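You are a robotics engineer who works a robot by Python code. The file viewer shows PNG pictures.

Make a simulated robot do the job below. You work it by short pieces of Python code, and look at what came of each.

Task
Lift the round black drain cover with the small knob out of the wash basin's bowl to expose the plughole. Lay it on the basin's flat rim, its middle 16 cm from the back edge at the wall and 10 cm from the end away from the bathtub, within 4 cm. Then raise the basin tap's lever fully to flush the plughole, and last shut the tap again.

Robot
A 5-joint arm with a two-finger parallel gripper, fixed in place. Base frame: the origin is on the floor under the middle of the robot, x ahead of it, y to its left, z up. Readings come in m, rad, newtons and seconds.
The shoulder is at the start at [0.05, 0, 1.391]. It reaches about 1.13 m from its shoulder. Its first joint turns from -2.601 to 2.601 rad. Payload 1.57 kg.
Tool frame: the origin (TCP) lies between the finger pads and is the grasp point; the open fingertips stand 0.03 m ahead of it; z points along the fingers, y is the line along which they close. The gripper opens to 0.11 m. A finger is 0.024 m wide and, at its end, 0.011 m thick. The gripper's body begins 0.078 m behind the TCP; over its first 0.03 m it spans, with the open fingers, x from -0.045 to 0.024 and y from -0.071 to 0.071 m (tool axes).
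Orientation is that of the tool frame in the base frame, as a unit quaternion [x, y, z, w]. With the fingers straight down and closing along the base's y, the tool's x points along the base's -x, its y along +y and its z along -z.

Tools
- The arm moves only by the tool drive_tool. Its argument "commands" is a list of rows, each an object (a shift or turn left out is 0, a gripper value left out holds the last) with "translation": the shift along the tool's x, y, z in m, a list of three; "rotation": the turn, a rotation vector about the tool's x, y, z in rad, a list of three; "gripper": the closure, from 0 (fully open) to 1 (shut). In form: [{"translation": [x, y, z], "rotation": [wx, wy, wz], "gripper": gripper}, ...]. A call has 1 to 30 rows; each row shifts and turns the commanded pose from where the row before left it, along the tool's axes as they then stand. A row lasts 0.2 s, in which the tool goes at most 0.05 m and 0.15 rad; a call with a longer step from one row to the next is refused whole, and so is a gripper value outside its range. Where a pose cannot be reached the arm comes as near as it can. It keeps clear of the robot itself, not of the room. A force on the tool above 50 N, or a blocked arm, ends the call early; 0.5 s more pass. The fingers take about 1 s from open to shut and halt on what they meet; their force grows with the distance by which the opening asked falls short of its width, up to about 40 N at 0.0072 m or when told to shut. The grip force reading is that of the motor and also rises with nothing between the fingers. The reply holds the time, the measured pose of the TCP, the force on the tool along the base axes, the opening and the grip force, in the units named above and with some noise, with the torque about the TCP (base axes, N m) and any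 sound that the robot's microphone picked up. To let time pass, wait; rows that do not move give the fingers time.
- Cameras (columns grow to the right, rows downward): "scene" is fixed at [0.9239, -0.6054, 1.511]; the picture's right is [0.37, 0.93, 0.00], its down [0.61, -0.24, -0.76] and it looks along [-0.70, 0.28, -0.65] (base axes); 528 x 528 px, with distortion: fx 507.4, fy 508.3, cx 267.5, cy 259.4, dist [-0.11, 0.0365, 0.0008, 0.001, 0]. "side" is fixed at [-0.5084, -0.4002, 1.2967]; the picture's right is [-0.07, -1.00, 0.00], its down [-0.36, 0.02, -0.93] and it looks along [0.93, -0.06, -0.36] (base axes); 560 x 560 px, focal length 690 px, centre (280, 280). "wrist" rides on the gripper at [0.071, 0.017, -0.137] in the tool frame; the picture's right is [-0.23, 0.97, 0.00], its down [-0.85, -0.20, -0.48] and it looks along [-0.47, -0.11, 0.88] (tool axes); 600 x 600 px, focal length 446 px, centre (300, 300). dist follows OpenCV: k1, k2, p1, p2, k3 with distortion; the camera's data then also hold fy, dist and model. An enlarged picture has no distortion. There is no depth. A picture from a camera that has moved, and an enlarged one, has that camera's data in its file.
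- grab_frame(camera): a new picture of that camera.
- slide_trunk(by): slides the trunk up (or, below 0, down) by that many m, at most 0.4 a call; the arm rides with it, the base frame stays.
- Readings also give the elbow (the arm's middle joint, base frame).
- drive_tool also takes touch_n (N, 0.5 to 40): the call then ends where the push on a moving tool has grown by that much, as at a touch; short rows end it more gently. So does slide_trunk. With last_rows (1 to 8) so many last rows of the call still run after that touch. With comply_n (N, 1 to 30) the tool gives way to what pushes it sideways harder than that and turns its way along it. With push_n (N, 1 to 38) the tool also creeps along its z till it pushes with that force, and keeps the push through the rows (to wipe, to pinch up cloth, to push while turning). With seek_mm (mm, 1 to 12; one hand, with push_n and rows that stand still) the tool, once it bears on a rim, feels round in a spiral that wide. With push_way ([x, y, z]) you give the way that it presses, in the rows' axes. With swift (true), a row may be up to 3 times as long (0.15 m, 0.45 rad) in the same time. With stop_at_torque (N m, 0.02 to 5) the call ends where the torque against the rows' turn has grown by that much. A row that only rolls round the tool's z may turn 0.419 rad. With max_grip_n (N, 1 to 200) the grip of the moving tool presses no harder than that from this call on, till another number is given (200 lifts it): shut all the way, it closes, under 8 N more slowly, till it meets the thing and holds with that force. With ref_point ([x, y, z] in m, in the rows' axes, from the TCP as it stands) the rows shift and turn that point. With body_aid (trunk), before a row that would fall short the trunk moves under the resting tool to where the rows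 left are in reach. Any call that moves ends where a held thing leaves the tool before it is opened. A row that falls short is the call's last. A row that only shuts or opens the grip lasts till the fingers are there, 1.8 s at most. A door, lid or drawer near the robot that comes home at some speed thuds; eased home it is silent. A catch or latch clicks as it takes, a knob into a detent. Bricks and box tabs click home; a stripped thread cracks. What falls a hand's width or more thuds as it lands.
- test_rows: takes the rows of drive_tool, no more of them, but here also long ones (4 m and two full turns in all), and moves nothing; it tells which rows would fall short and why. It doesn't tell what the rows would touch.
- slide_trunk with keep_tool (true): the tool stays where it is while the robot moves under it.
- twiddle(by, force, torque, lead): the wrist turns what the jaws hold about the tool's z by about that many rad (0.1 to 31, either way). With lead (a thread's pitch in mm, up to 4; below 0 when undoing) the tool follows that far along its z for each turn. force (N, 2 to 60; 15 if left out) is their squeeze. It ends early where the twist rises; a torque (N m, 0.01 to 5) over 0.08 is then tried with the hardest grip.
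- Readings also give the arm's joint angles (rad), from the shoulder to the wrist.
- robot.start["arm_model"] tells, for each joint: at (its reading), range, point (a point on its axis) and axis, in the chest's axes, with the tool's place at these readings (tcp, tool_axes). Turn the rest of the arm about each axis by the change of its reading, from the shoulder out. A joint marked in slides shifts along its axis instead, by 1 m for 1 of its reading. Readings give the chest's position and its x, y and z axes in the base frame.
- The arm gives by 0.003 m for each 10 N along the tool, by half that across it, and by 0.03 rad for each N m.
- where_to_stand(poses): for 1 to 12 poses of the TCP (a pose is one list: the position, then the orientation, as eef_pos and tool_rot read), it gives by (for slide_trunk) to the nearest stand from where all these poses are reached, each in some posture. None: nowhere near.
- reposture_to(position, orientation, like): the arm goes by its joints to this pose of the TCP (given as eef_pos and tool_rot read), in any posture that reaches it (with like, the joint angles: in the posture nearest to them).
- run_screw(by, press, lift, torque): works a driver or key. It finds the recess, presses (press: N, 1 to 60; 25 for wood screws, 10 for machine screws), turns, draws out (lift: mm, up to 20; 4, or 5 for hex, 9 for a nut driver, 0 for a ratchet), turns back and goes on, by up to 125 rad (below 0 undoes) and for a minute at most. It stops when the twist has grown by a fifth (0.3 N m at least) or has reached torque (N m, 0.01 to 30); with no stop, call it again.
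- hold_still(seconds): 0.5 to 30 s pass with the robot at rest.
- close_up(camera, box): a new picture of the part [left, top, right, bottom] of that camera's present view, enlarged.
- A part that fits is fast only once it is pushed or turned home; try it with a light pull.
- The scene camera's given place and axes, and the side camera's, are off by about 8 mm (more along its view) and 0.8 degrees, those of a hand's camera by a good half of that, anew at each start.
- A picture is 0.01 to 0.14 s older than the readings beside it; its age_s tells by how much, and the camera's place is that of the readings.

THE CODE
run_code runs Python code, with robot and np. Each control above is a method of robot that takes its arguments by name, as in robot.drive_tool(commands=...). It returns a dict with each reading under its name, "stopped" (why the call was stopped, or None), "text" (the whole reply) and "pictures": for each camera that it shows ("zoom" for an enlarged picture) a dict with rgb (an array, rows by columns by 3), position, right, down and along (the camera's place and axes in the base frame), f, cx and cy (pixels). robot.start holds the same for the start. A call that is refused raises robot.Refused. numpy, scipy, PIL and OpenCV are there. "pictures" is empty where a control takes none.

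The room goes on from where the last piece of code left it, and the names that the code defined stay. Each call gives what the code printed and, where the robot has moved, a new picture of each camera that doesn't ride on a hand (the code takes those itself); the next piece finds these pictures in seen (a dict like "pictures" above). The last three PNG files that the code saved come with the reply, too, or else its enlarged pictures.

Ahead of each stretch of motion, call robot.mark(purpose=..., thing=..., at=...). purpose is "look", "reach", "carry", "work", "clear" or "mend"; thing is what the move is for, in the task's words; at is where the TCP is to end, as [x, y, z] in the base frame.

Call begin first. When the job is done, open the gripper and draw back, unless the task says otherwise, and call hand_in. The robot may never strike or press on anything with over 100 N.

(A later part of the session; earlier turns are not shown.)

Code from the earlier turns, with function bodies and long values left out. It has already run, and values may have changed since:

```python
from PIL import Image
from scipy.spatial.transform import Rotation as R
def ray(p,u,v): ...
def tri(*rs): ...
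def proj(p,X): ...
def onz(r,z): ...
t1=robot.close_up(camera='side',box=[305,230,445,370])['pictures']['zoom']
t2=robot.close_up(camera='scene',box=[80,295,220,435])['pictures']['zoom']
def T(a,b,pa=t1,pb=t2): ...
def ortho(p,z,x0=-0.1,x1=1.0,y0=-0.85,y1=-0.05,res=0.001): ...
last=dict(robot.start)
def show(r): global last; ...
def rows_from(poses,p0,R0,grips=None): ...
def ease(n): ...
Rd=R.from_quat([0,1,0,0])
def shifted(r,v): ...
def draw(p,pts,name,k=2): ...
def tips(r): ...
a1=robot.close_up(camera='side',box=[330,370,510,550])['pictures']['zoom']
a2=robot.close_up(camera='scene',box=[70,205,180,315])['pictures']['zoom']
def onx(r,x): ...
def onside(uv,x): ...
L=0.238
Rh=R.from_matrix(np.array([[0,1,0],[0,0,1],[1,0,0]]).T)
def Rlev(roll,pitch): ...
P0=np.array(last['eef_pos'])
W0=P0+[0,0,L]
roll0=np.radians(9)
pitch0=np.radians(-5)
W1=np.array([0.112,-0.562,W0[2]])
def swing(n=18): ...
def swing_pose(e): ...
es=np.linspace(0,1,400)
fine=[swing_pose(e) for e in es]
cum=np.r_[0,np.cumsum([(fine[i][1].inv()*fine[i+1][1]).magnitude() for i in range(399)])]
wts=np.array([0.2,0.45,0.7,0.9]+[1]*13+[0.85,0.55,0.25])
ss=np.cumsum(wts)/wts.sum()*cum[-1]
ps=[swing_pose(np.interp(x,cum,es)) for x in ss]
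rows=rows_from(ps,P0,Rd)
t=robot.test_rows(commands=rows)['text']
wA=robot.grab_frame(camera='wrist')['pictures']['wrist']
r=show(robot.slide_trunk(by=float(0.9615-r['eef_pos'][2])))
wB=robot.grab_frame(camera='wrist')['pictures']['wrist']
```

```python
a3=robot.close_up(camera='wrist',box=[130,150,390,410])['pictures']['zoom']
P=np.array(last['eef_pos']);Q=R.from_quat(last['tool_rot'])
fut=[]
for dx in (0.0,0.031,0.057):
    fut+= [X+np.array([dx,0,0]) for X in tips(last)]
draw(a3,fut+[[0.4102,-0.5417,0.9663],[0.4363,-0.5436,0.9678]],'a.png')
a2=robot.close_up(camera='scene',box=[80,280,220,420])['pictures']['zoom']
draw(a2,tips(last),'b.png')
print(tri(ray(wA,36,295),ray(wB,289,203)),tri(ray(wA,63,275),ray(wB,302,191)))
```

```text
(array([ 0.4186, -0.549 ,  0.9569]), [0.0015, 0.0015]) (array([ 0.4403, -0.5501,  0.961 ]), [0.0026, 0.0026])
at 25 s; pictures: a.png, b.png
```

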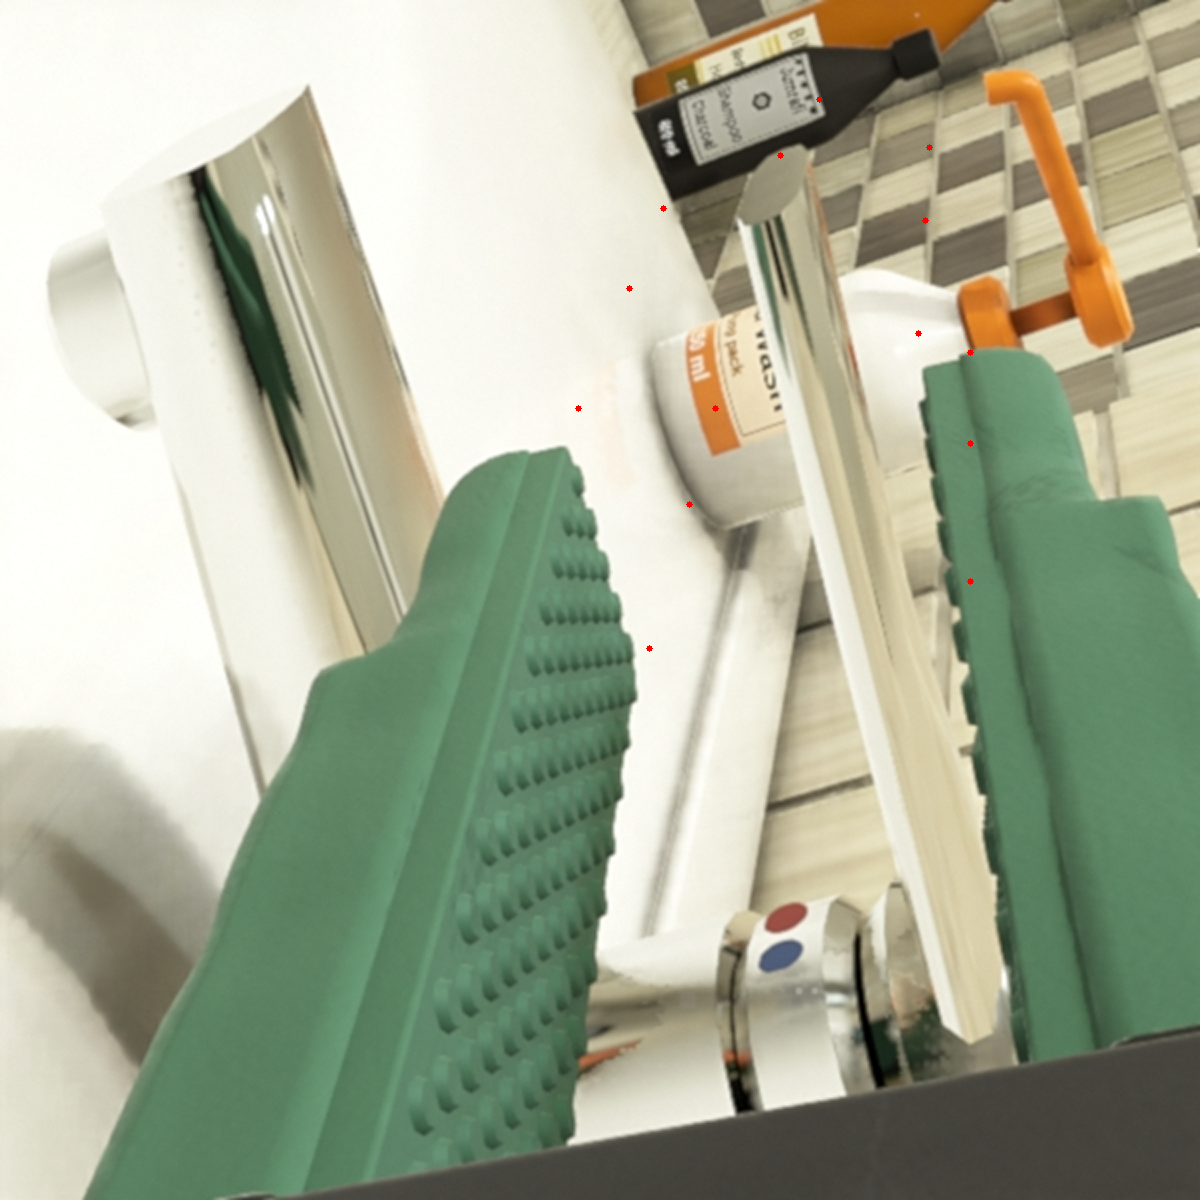

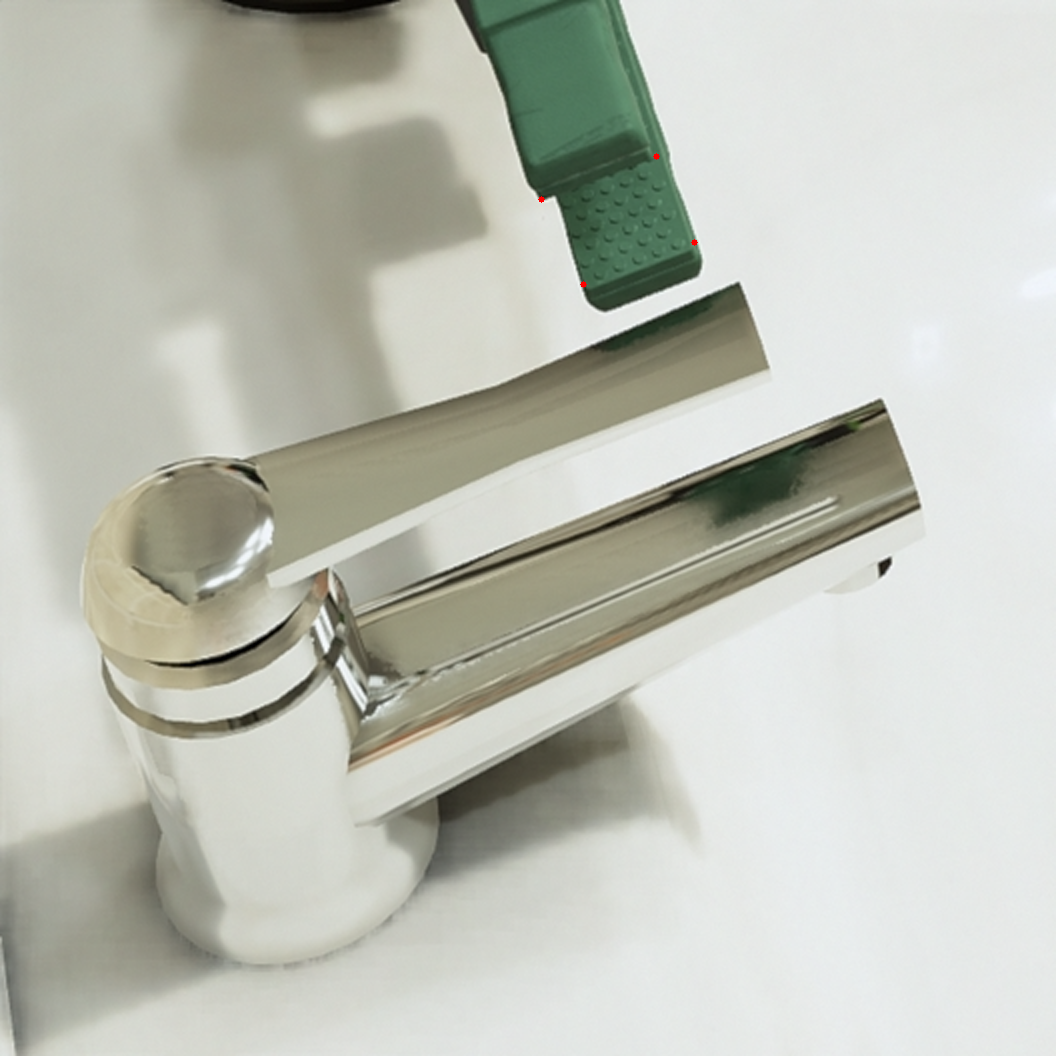

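```python
zw=last['eef_pos'][2]-R.from_quat(last['tool_rot']).apply([0,0,L])[2];print('wrist z',zw)
piv=np.array([0.420,-0.656,0.940])
def lev_pose(a,d,x=0.420):
    a=np.radians(a)
    p=piv+R.from_rotvec([a,0,0]).apply([0,0.094,0.020])+d*R.from_rotvec([a+roll0,0,0]).apply([0,0,1])
    p[0]=x
    return p,Rlev(roll0+a,np.arcsin((p[2]-zw)/L))
P=np.array(last['eef_pos']);Q0=Rlev(roll0,pitch0)
Pin=np.array([0.420,P[1],P[2]])
rows1=rows_from([(P+(Pin-P)*e,Q0) for e in ease(6)],P,Q0)
seq=[(0,0.007),(0,0.011)]+[(a,0.011) for a in np.r_[np.linspace(2.2,17.6,8),17.6+np.arange(1,21)*1.05]]
ps=[lev_pose(*q) for q in seq]
rows2=rows_from(ps,Pin,Q0)
t=robot.test_rows(commands=rows_from([(Pin,Q0)]+ps[1:],P,Q0))['text'];print(t)
assert t.startswith('every')
robot.mark(purpose='reach',thing="basin tap's lever",at=[float(x) for x in Pin])
r=show(robot.drive_tool(commands=rows1))
assert r['stopped'] is None and np.linalg.norm(r['ft_force'])<3
wC=robot.grab_frame(camera='wrist')['pictures']['wrist']
robot.mark(purpose='work',thing="basin tap's lever",at=[float(x) for x in lev_pose(29,0.011)[0]])
r=show(robot.drive_tool(commands=rows2,touch_n=12))
print(r['text'])
wD=robot.grab_frame(camera='wrist')['pictures']['wrist']
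Image.fromarray(np.hstack([wC['rgb'],wD['rgb']])).save('a.png')
u2=robot.close_up(camera='scene',box=[80,280,220,420])['pictures']['zoom']
draw(u2,[],'b.png')
```

```text
wrist z 0.9829629515541864
every row is in reach
{'stopped': None, 'time_s': 26.8, 'eef_pos': [0.4212, -0.5619, 0.9628], 'tool_rot': [0.56, 0.479, 0.513, 0.439], 'ft_force': [0.8, 0.2, -1.6], 'torque': [-0.02, -0.01, -0.01], 'opening': 0.03, 'grip_force': 0.0, 'joint angles': [1.339, 0.0, 0.0, 0.058, 1.48, -1.339, 0.176], 'chest position': [-0.0001, -0.0003, 0.984]}
{'stopped': "stopped in row 26: the force on the tool changed by as much as was asked; the commanded pose now lies on the row's line, as far along as the tool got", 'time_s': 32.5, 'eef_pos': [0.4212, -0.592, 1.0147], 'tool_rot': [0.598, 0.279, 0.684, 0.311], 'ft_force': [1.9, 4.2, -3.7], 'torque': [-0.04, 0.01, 0.0], 'opening': 0.0305, 'grip_force': 2.1, 'joint angles': [1.347, 0.0, 0.0, 0.089, 1.703, -1.361, 0.681], 'chest position': [0.0012, 0.0001, 0.9835]}
time_s: 32.5
eef_pos: [0.4212, -0.592, 1.0147]
tool_rot: [0.598, 0.279, 0.684, 0.311]
ft_force: [1.9, 4.2, -3.7]
torque: [-0.04, 0.01, 0.0]
opening: 0.0305
grip_force: 2.1
joint angles: [1.347, 0.0, 0.0, 0.089, 1.703, -1.361, 0.681]
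elbow: [0.1619, -0.4944, 0.9849]
joints allow a turn about the tool's z of: [2.269, -3.665]
trunk travel left (down, up): [-0.478, 0.492]
chest position: [0.0012, 0.0001, 0.9835]
chest axes: [[1.0, 0.0, 0.0], [0.0, 1.0, 0.0], [0.0, 0.0, 1.0]]
stopped in row 26: the force on the tool changed by as much as was asked; the commanded pose now lies on the row's line, as far along as the tool got
at 33 s; pictures: scene, side, a.png, b.png
```

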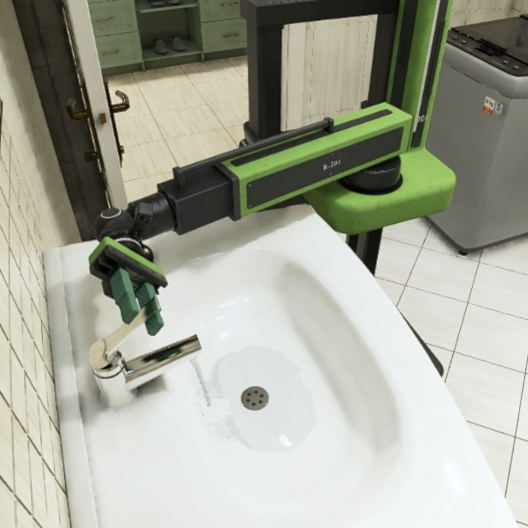

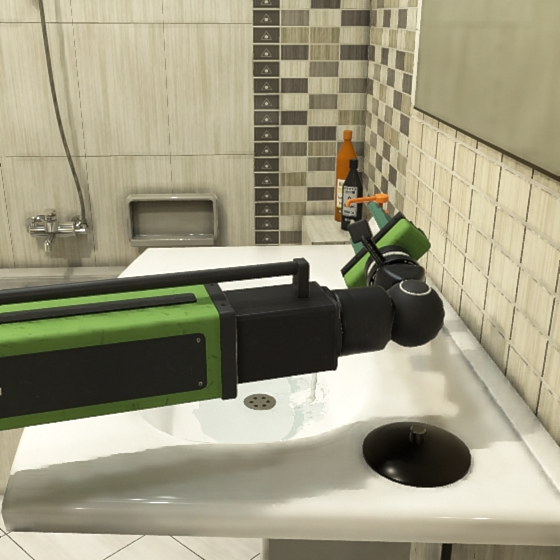

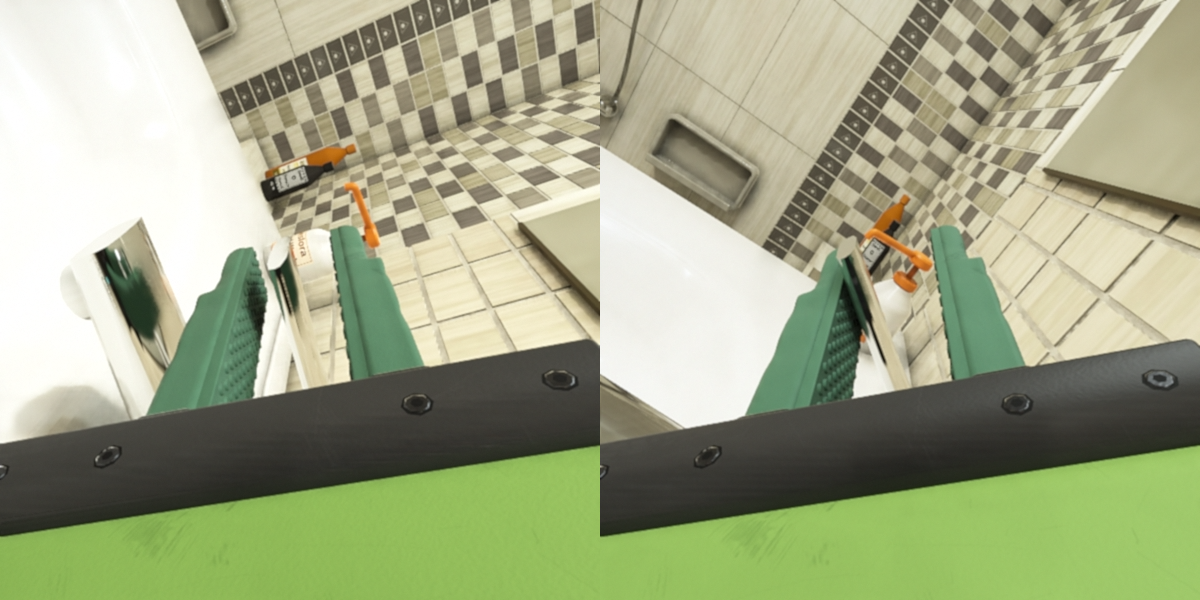

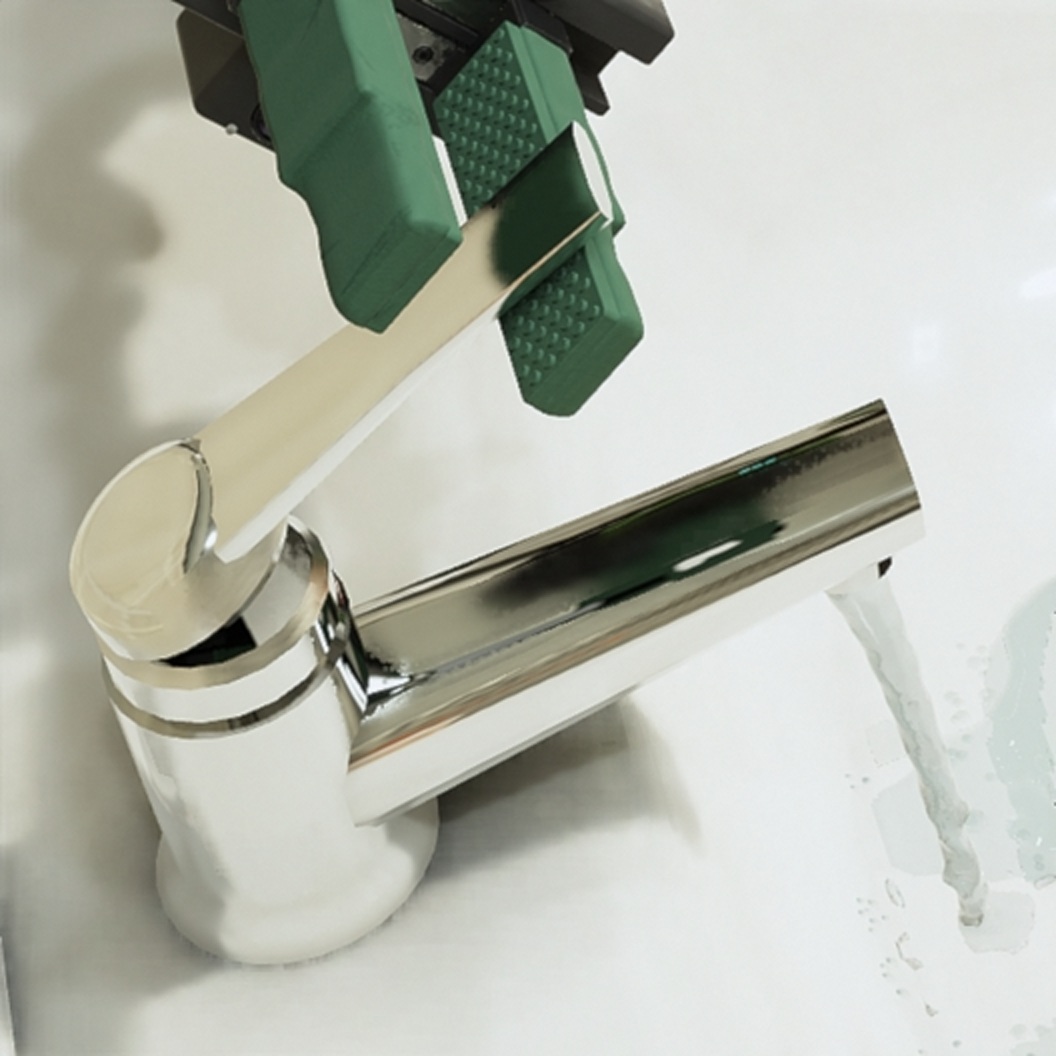

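```python
r=show(robot.hold_still(seconds=1.5))
P=np.array(r['eef_pos']);Q=R.from_quat(r['tool_rot'])
a0=29.5
psA=[lev_pose(a0,d,0.4205) for d in (0.006,0.001,-0.002)]
rowsA=rows_from(psA,P,Q,[1-0.030/0.11,1-0.024/0.11,1-0.018/0.11])
seq=list(np.linspace(a0-0.5,6,10))+list(np.linspace(5,-4.5,12))
psB=[lev_pose(a,-0.005,0.4205) for a in seq]
rowsB=rows_from(psB,*psA[-1])
t=robot.test_rows(commands=rowsA+rowsB)['text'];print(t)
assert t.startswith('every')
robot.mark(purpose='work',thing="basin tap's lever",at=[float(x) for x in lev_pose(0,-0.005)[0]])
r=show(robot.drive_tool(commands=rowsA))
r=show(robot.drive_tool(commands=rowsB,touch_n=12))
print(r['text'])
wE=robot.grab_frame(camera='wrist')['pictures']['wrist']
Image.fromarray(wE['rgb']).save('a.png')
u3=robot.close_up(camera='scene',box=[80,280,220,420])['pictures']['zoom']
draw(u3,[],'b.png')
```

```text
{'stopped': None, 'time_s': 38.4, 'eef_pos': [0.4212, -0.592, 1.0147], 'tool_rot': [0.597, 0.28, 0.685, 0.31], 'ft_force': [0.5, 2.1, -2.6], 'torque': [-0.03, 0.04, 0.0], 'opening': 0.0305, 'grip_force': 2.3, 'joint angles': [1.347, 0.0, 0.0, 0.089, 1.703, -1.361, 0.681], 'chest position': [0.0011, 0.0001, 0.9833]}
every row is in reach
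{'stopped': None, 'time_s': 39.5, 'eef_pos': [0.4187, -0.5844, 1.0019], 'tool_rot': [0.612, 0.292, 0.662, 0.321], 'ft_force': [0.4, 0.5, -0.3], 'torque': [0.02, 0.02, -0.02], 'opening': 0.0184, 'grip_force': 0.1, 'joint angles': [1.347, 0.0, 0.0, 0.077, 1.655, -1.342, 0.658], 'chest position': [0.001, 0.0001, 0.9833]}
{'stopped': "stopped in row 20: the force on the tool changed by as much as was asked; the commanded pose now lies on the row's line, as far along as the tool got", 'time_s': 44.1, 'eef_pos': [0.4181, -0.561, 0.9565], 'tool_rot': [0.563, 0.49, 0.499, 0.44], 'ft_force': [-0.9, -0.4, 7.9], 'torque': [-0.1, -0.08, -0.02], 'opening': 0.0195, 'grip_force': 3.3, 'joint angles': [1.337, 0.0, 0.0, 0.056, 1.45, -1.333, 0.162], 'chest position': [0.0007, 0.0004, 0.9832]}
time_s: 44.1
eef_pos: [0.4181, -0.561, 0.9565]
tool_rot: [0.563, 0.49, 0.499, 0.44]
ft_force: [-0.9, -0.4, 7.9]
torque: [-0.1, -0.08, -0.02]
opening: 0.0195
grip_force: 3.3
joint angles: [1.337, 0.0, 0.0, 0.056, 1.45, -1.333, 0.162]
elbow: [0.1602, -0.464, 0.9826]
joints allow a turn about the tool's z of: [2.793, -3.142]
trunk travel left (down, up): [-0.479, 0.491]
chest position: [0.0007, 0.0004, 0.9832]
chest axes: [[1.0, 0.0, 0.0006], [0.0, 1.0, -0.0004], [-0.0006, 0.0004, 1.0]]
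stopped in row 20: the force on the tool changed by as much as was asked; the commanded pose now lies on the row's line, as far along as the tool got
at 44 s; pictures: scene, side, a.png, b.png
```

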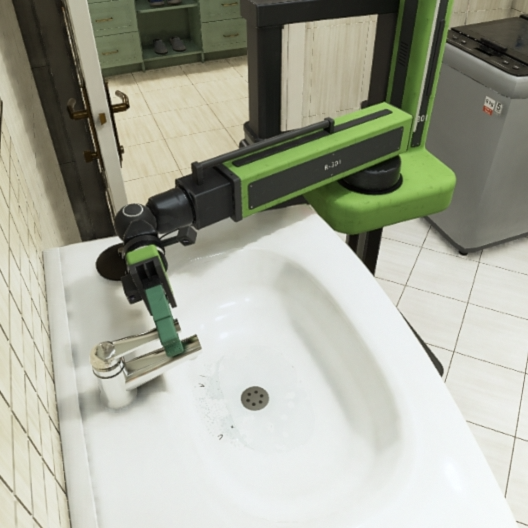

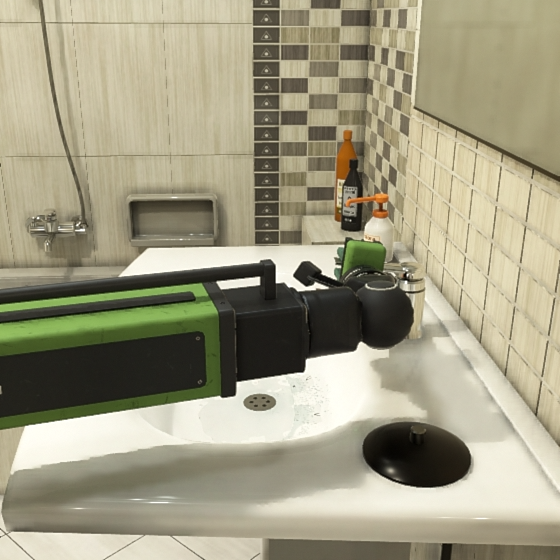

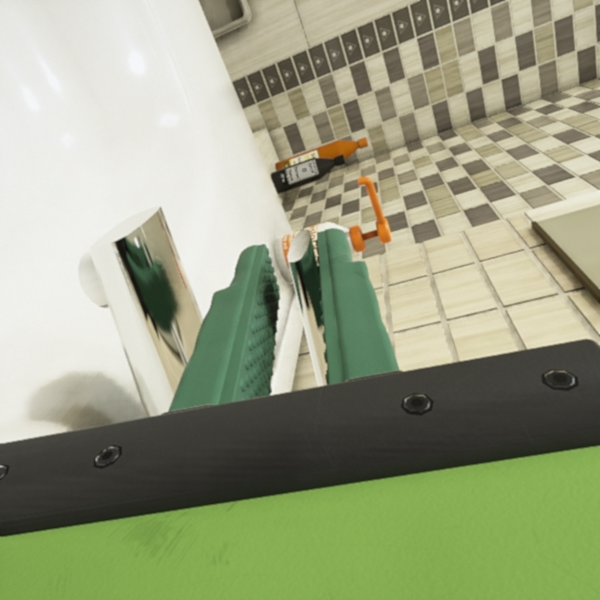

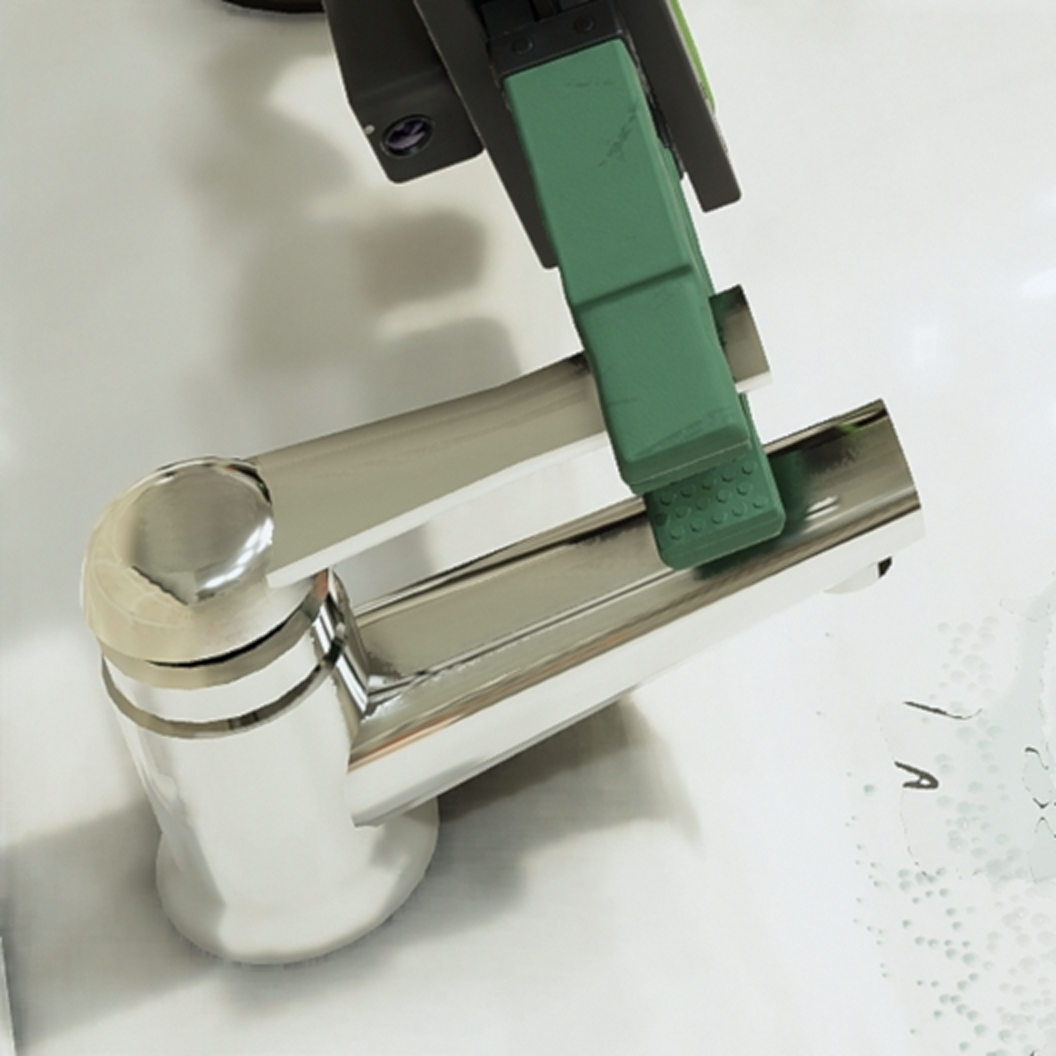

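```python
P=np.array(last['eef_pos']);Q=R.from_quat(last['tool_rot'])
xs=[0.418,0.418,0.412,0.397,0.375,0.355,0.340,0.333]
ps=[lev_pose(0,0.001,x) for x in xs]
g=1-0.030/0.11
rows=rows_from(ps,P,Q,[g]*6+[0.4,0.0])
t=robot.test_rows(commands=rows)['text'];print(t)
assert t.startswith('every')
robot.mark(purpose='clear',thing="basin tap's lever",at=[0.333,-0.562,1.10])
r=show(robot.drive_tool(commands=rows))
assert r['stopped'] is None and r['eef_pos'][0]<0.345
r=show(robot.slide_trunk(by=0.14))
f1=robot.close_up(camera='side',box=[305,230,445,370])['pictures']['zoom']
f2=robot.close_up(camera='scene',box=[80,295,220,435])['pictures']['zoom']
Image.fromarray(np.hstack([t2['rgb'],f2['rgb']])).save('a.png')
f3=robot.grab_frame(camera='scene')['pictures']['scene'];f4=robot.grab_frame(camera='side')['pictures']['side']
Image.fromarray(np.hstack([ortho(f3,0.85,-0.1,0.4,-0.85,-0.35),ortho(f4,0.85,-0.1,0.4,-0.85,-0.35)])).save('b.png')
```

```text
every row is in reach
{'stopped': None, 'time_s': 46.4, 'eef_pos': [0.3341, -0.5625, 0.9582], 'tool_rot': [0.565, 0.481, 0.51, 0.435], 'ft_force': [0.3, 0.5, -0.2], 'torque': [-0.01, 0.01, 0.01], 'opening': 0.1098, 'grip_force': 0.1, 'joint angles': [1.485, 0.0, 0.0, 0.044, 1.47, -1.484, 0.166], 'chest position': [0.001, 0.0001, 0.9833]}
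{'stopped': None, 'time_s': 48.4, 'eef_pos': [0.3337, -0.5628, 1.0992], 'tool_rot': [0.565, 0.481, 0.51, 0.435], 'ft_force': [-0.3, 0.2, 0.1], 'torque': [-0.01, 0.0, 0.0], 'opening': 0.1098, 'grip_force': 0.0, 'joint angles': [1.485, 0.0, 0.0, 0.044, 1.468, -1.484, 0.166], 'chest position': [0.0, -0.0002, 1.1246]}
at 48 s; pictures: scene, side, a.png, b.png
```

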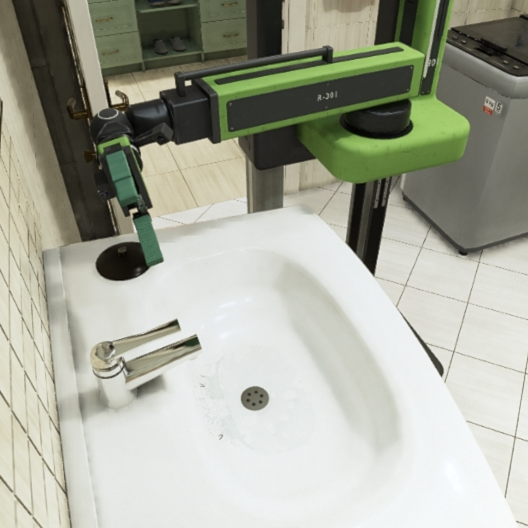

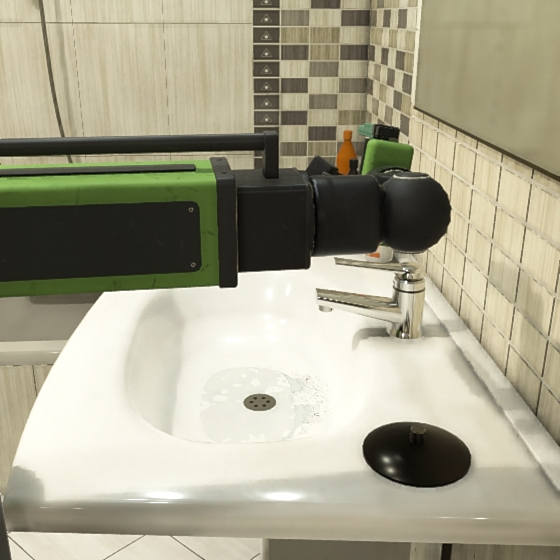

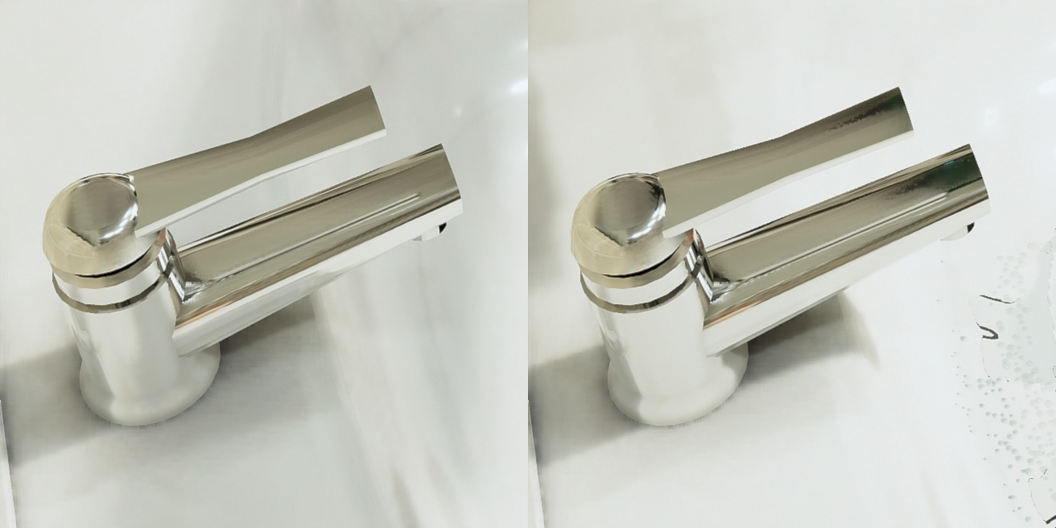

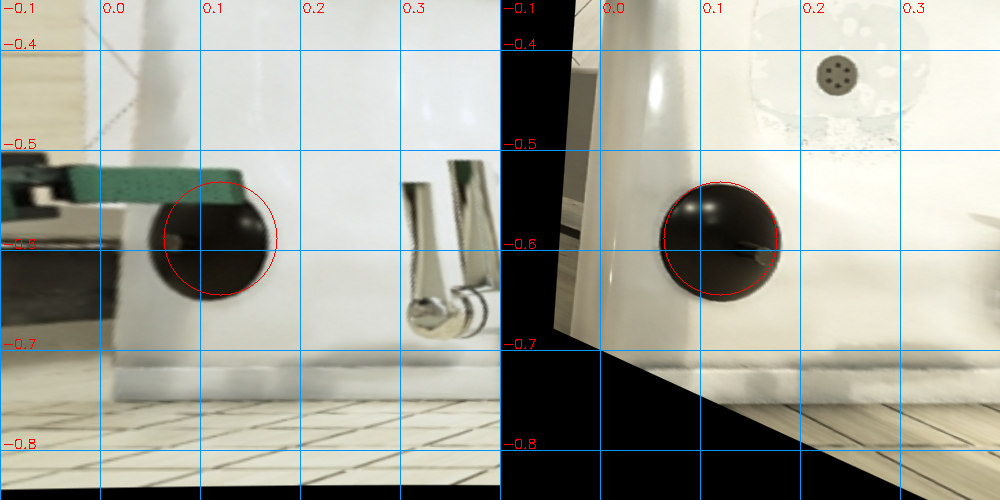

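Request:
hand_in()

```text
Handed in.
```

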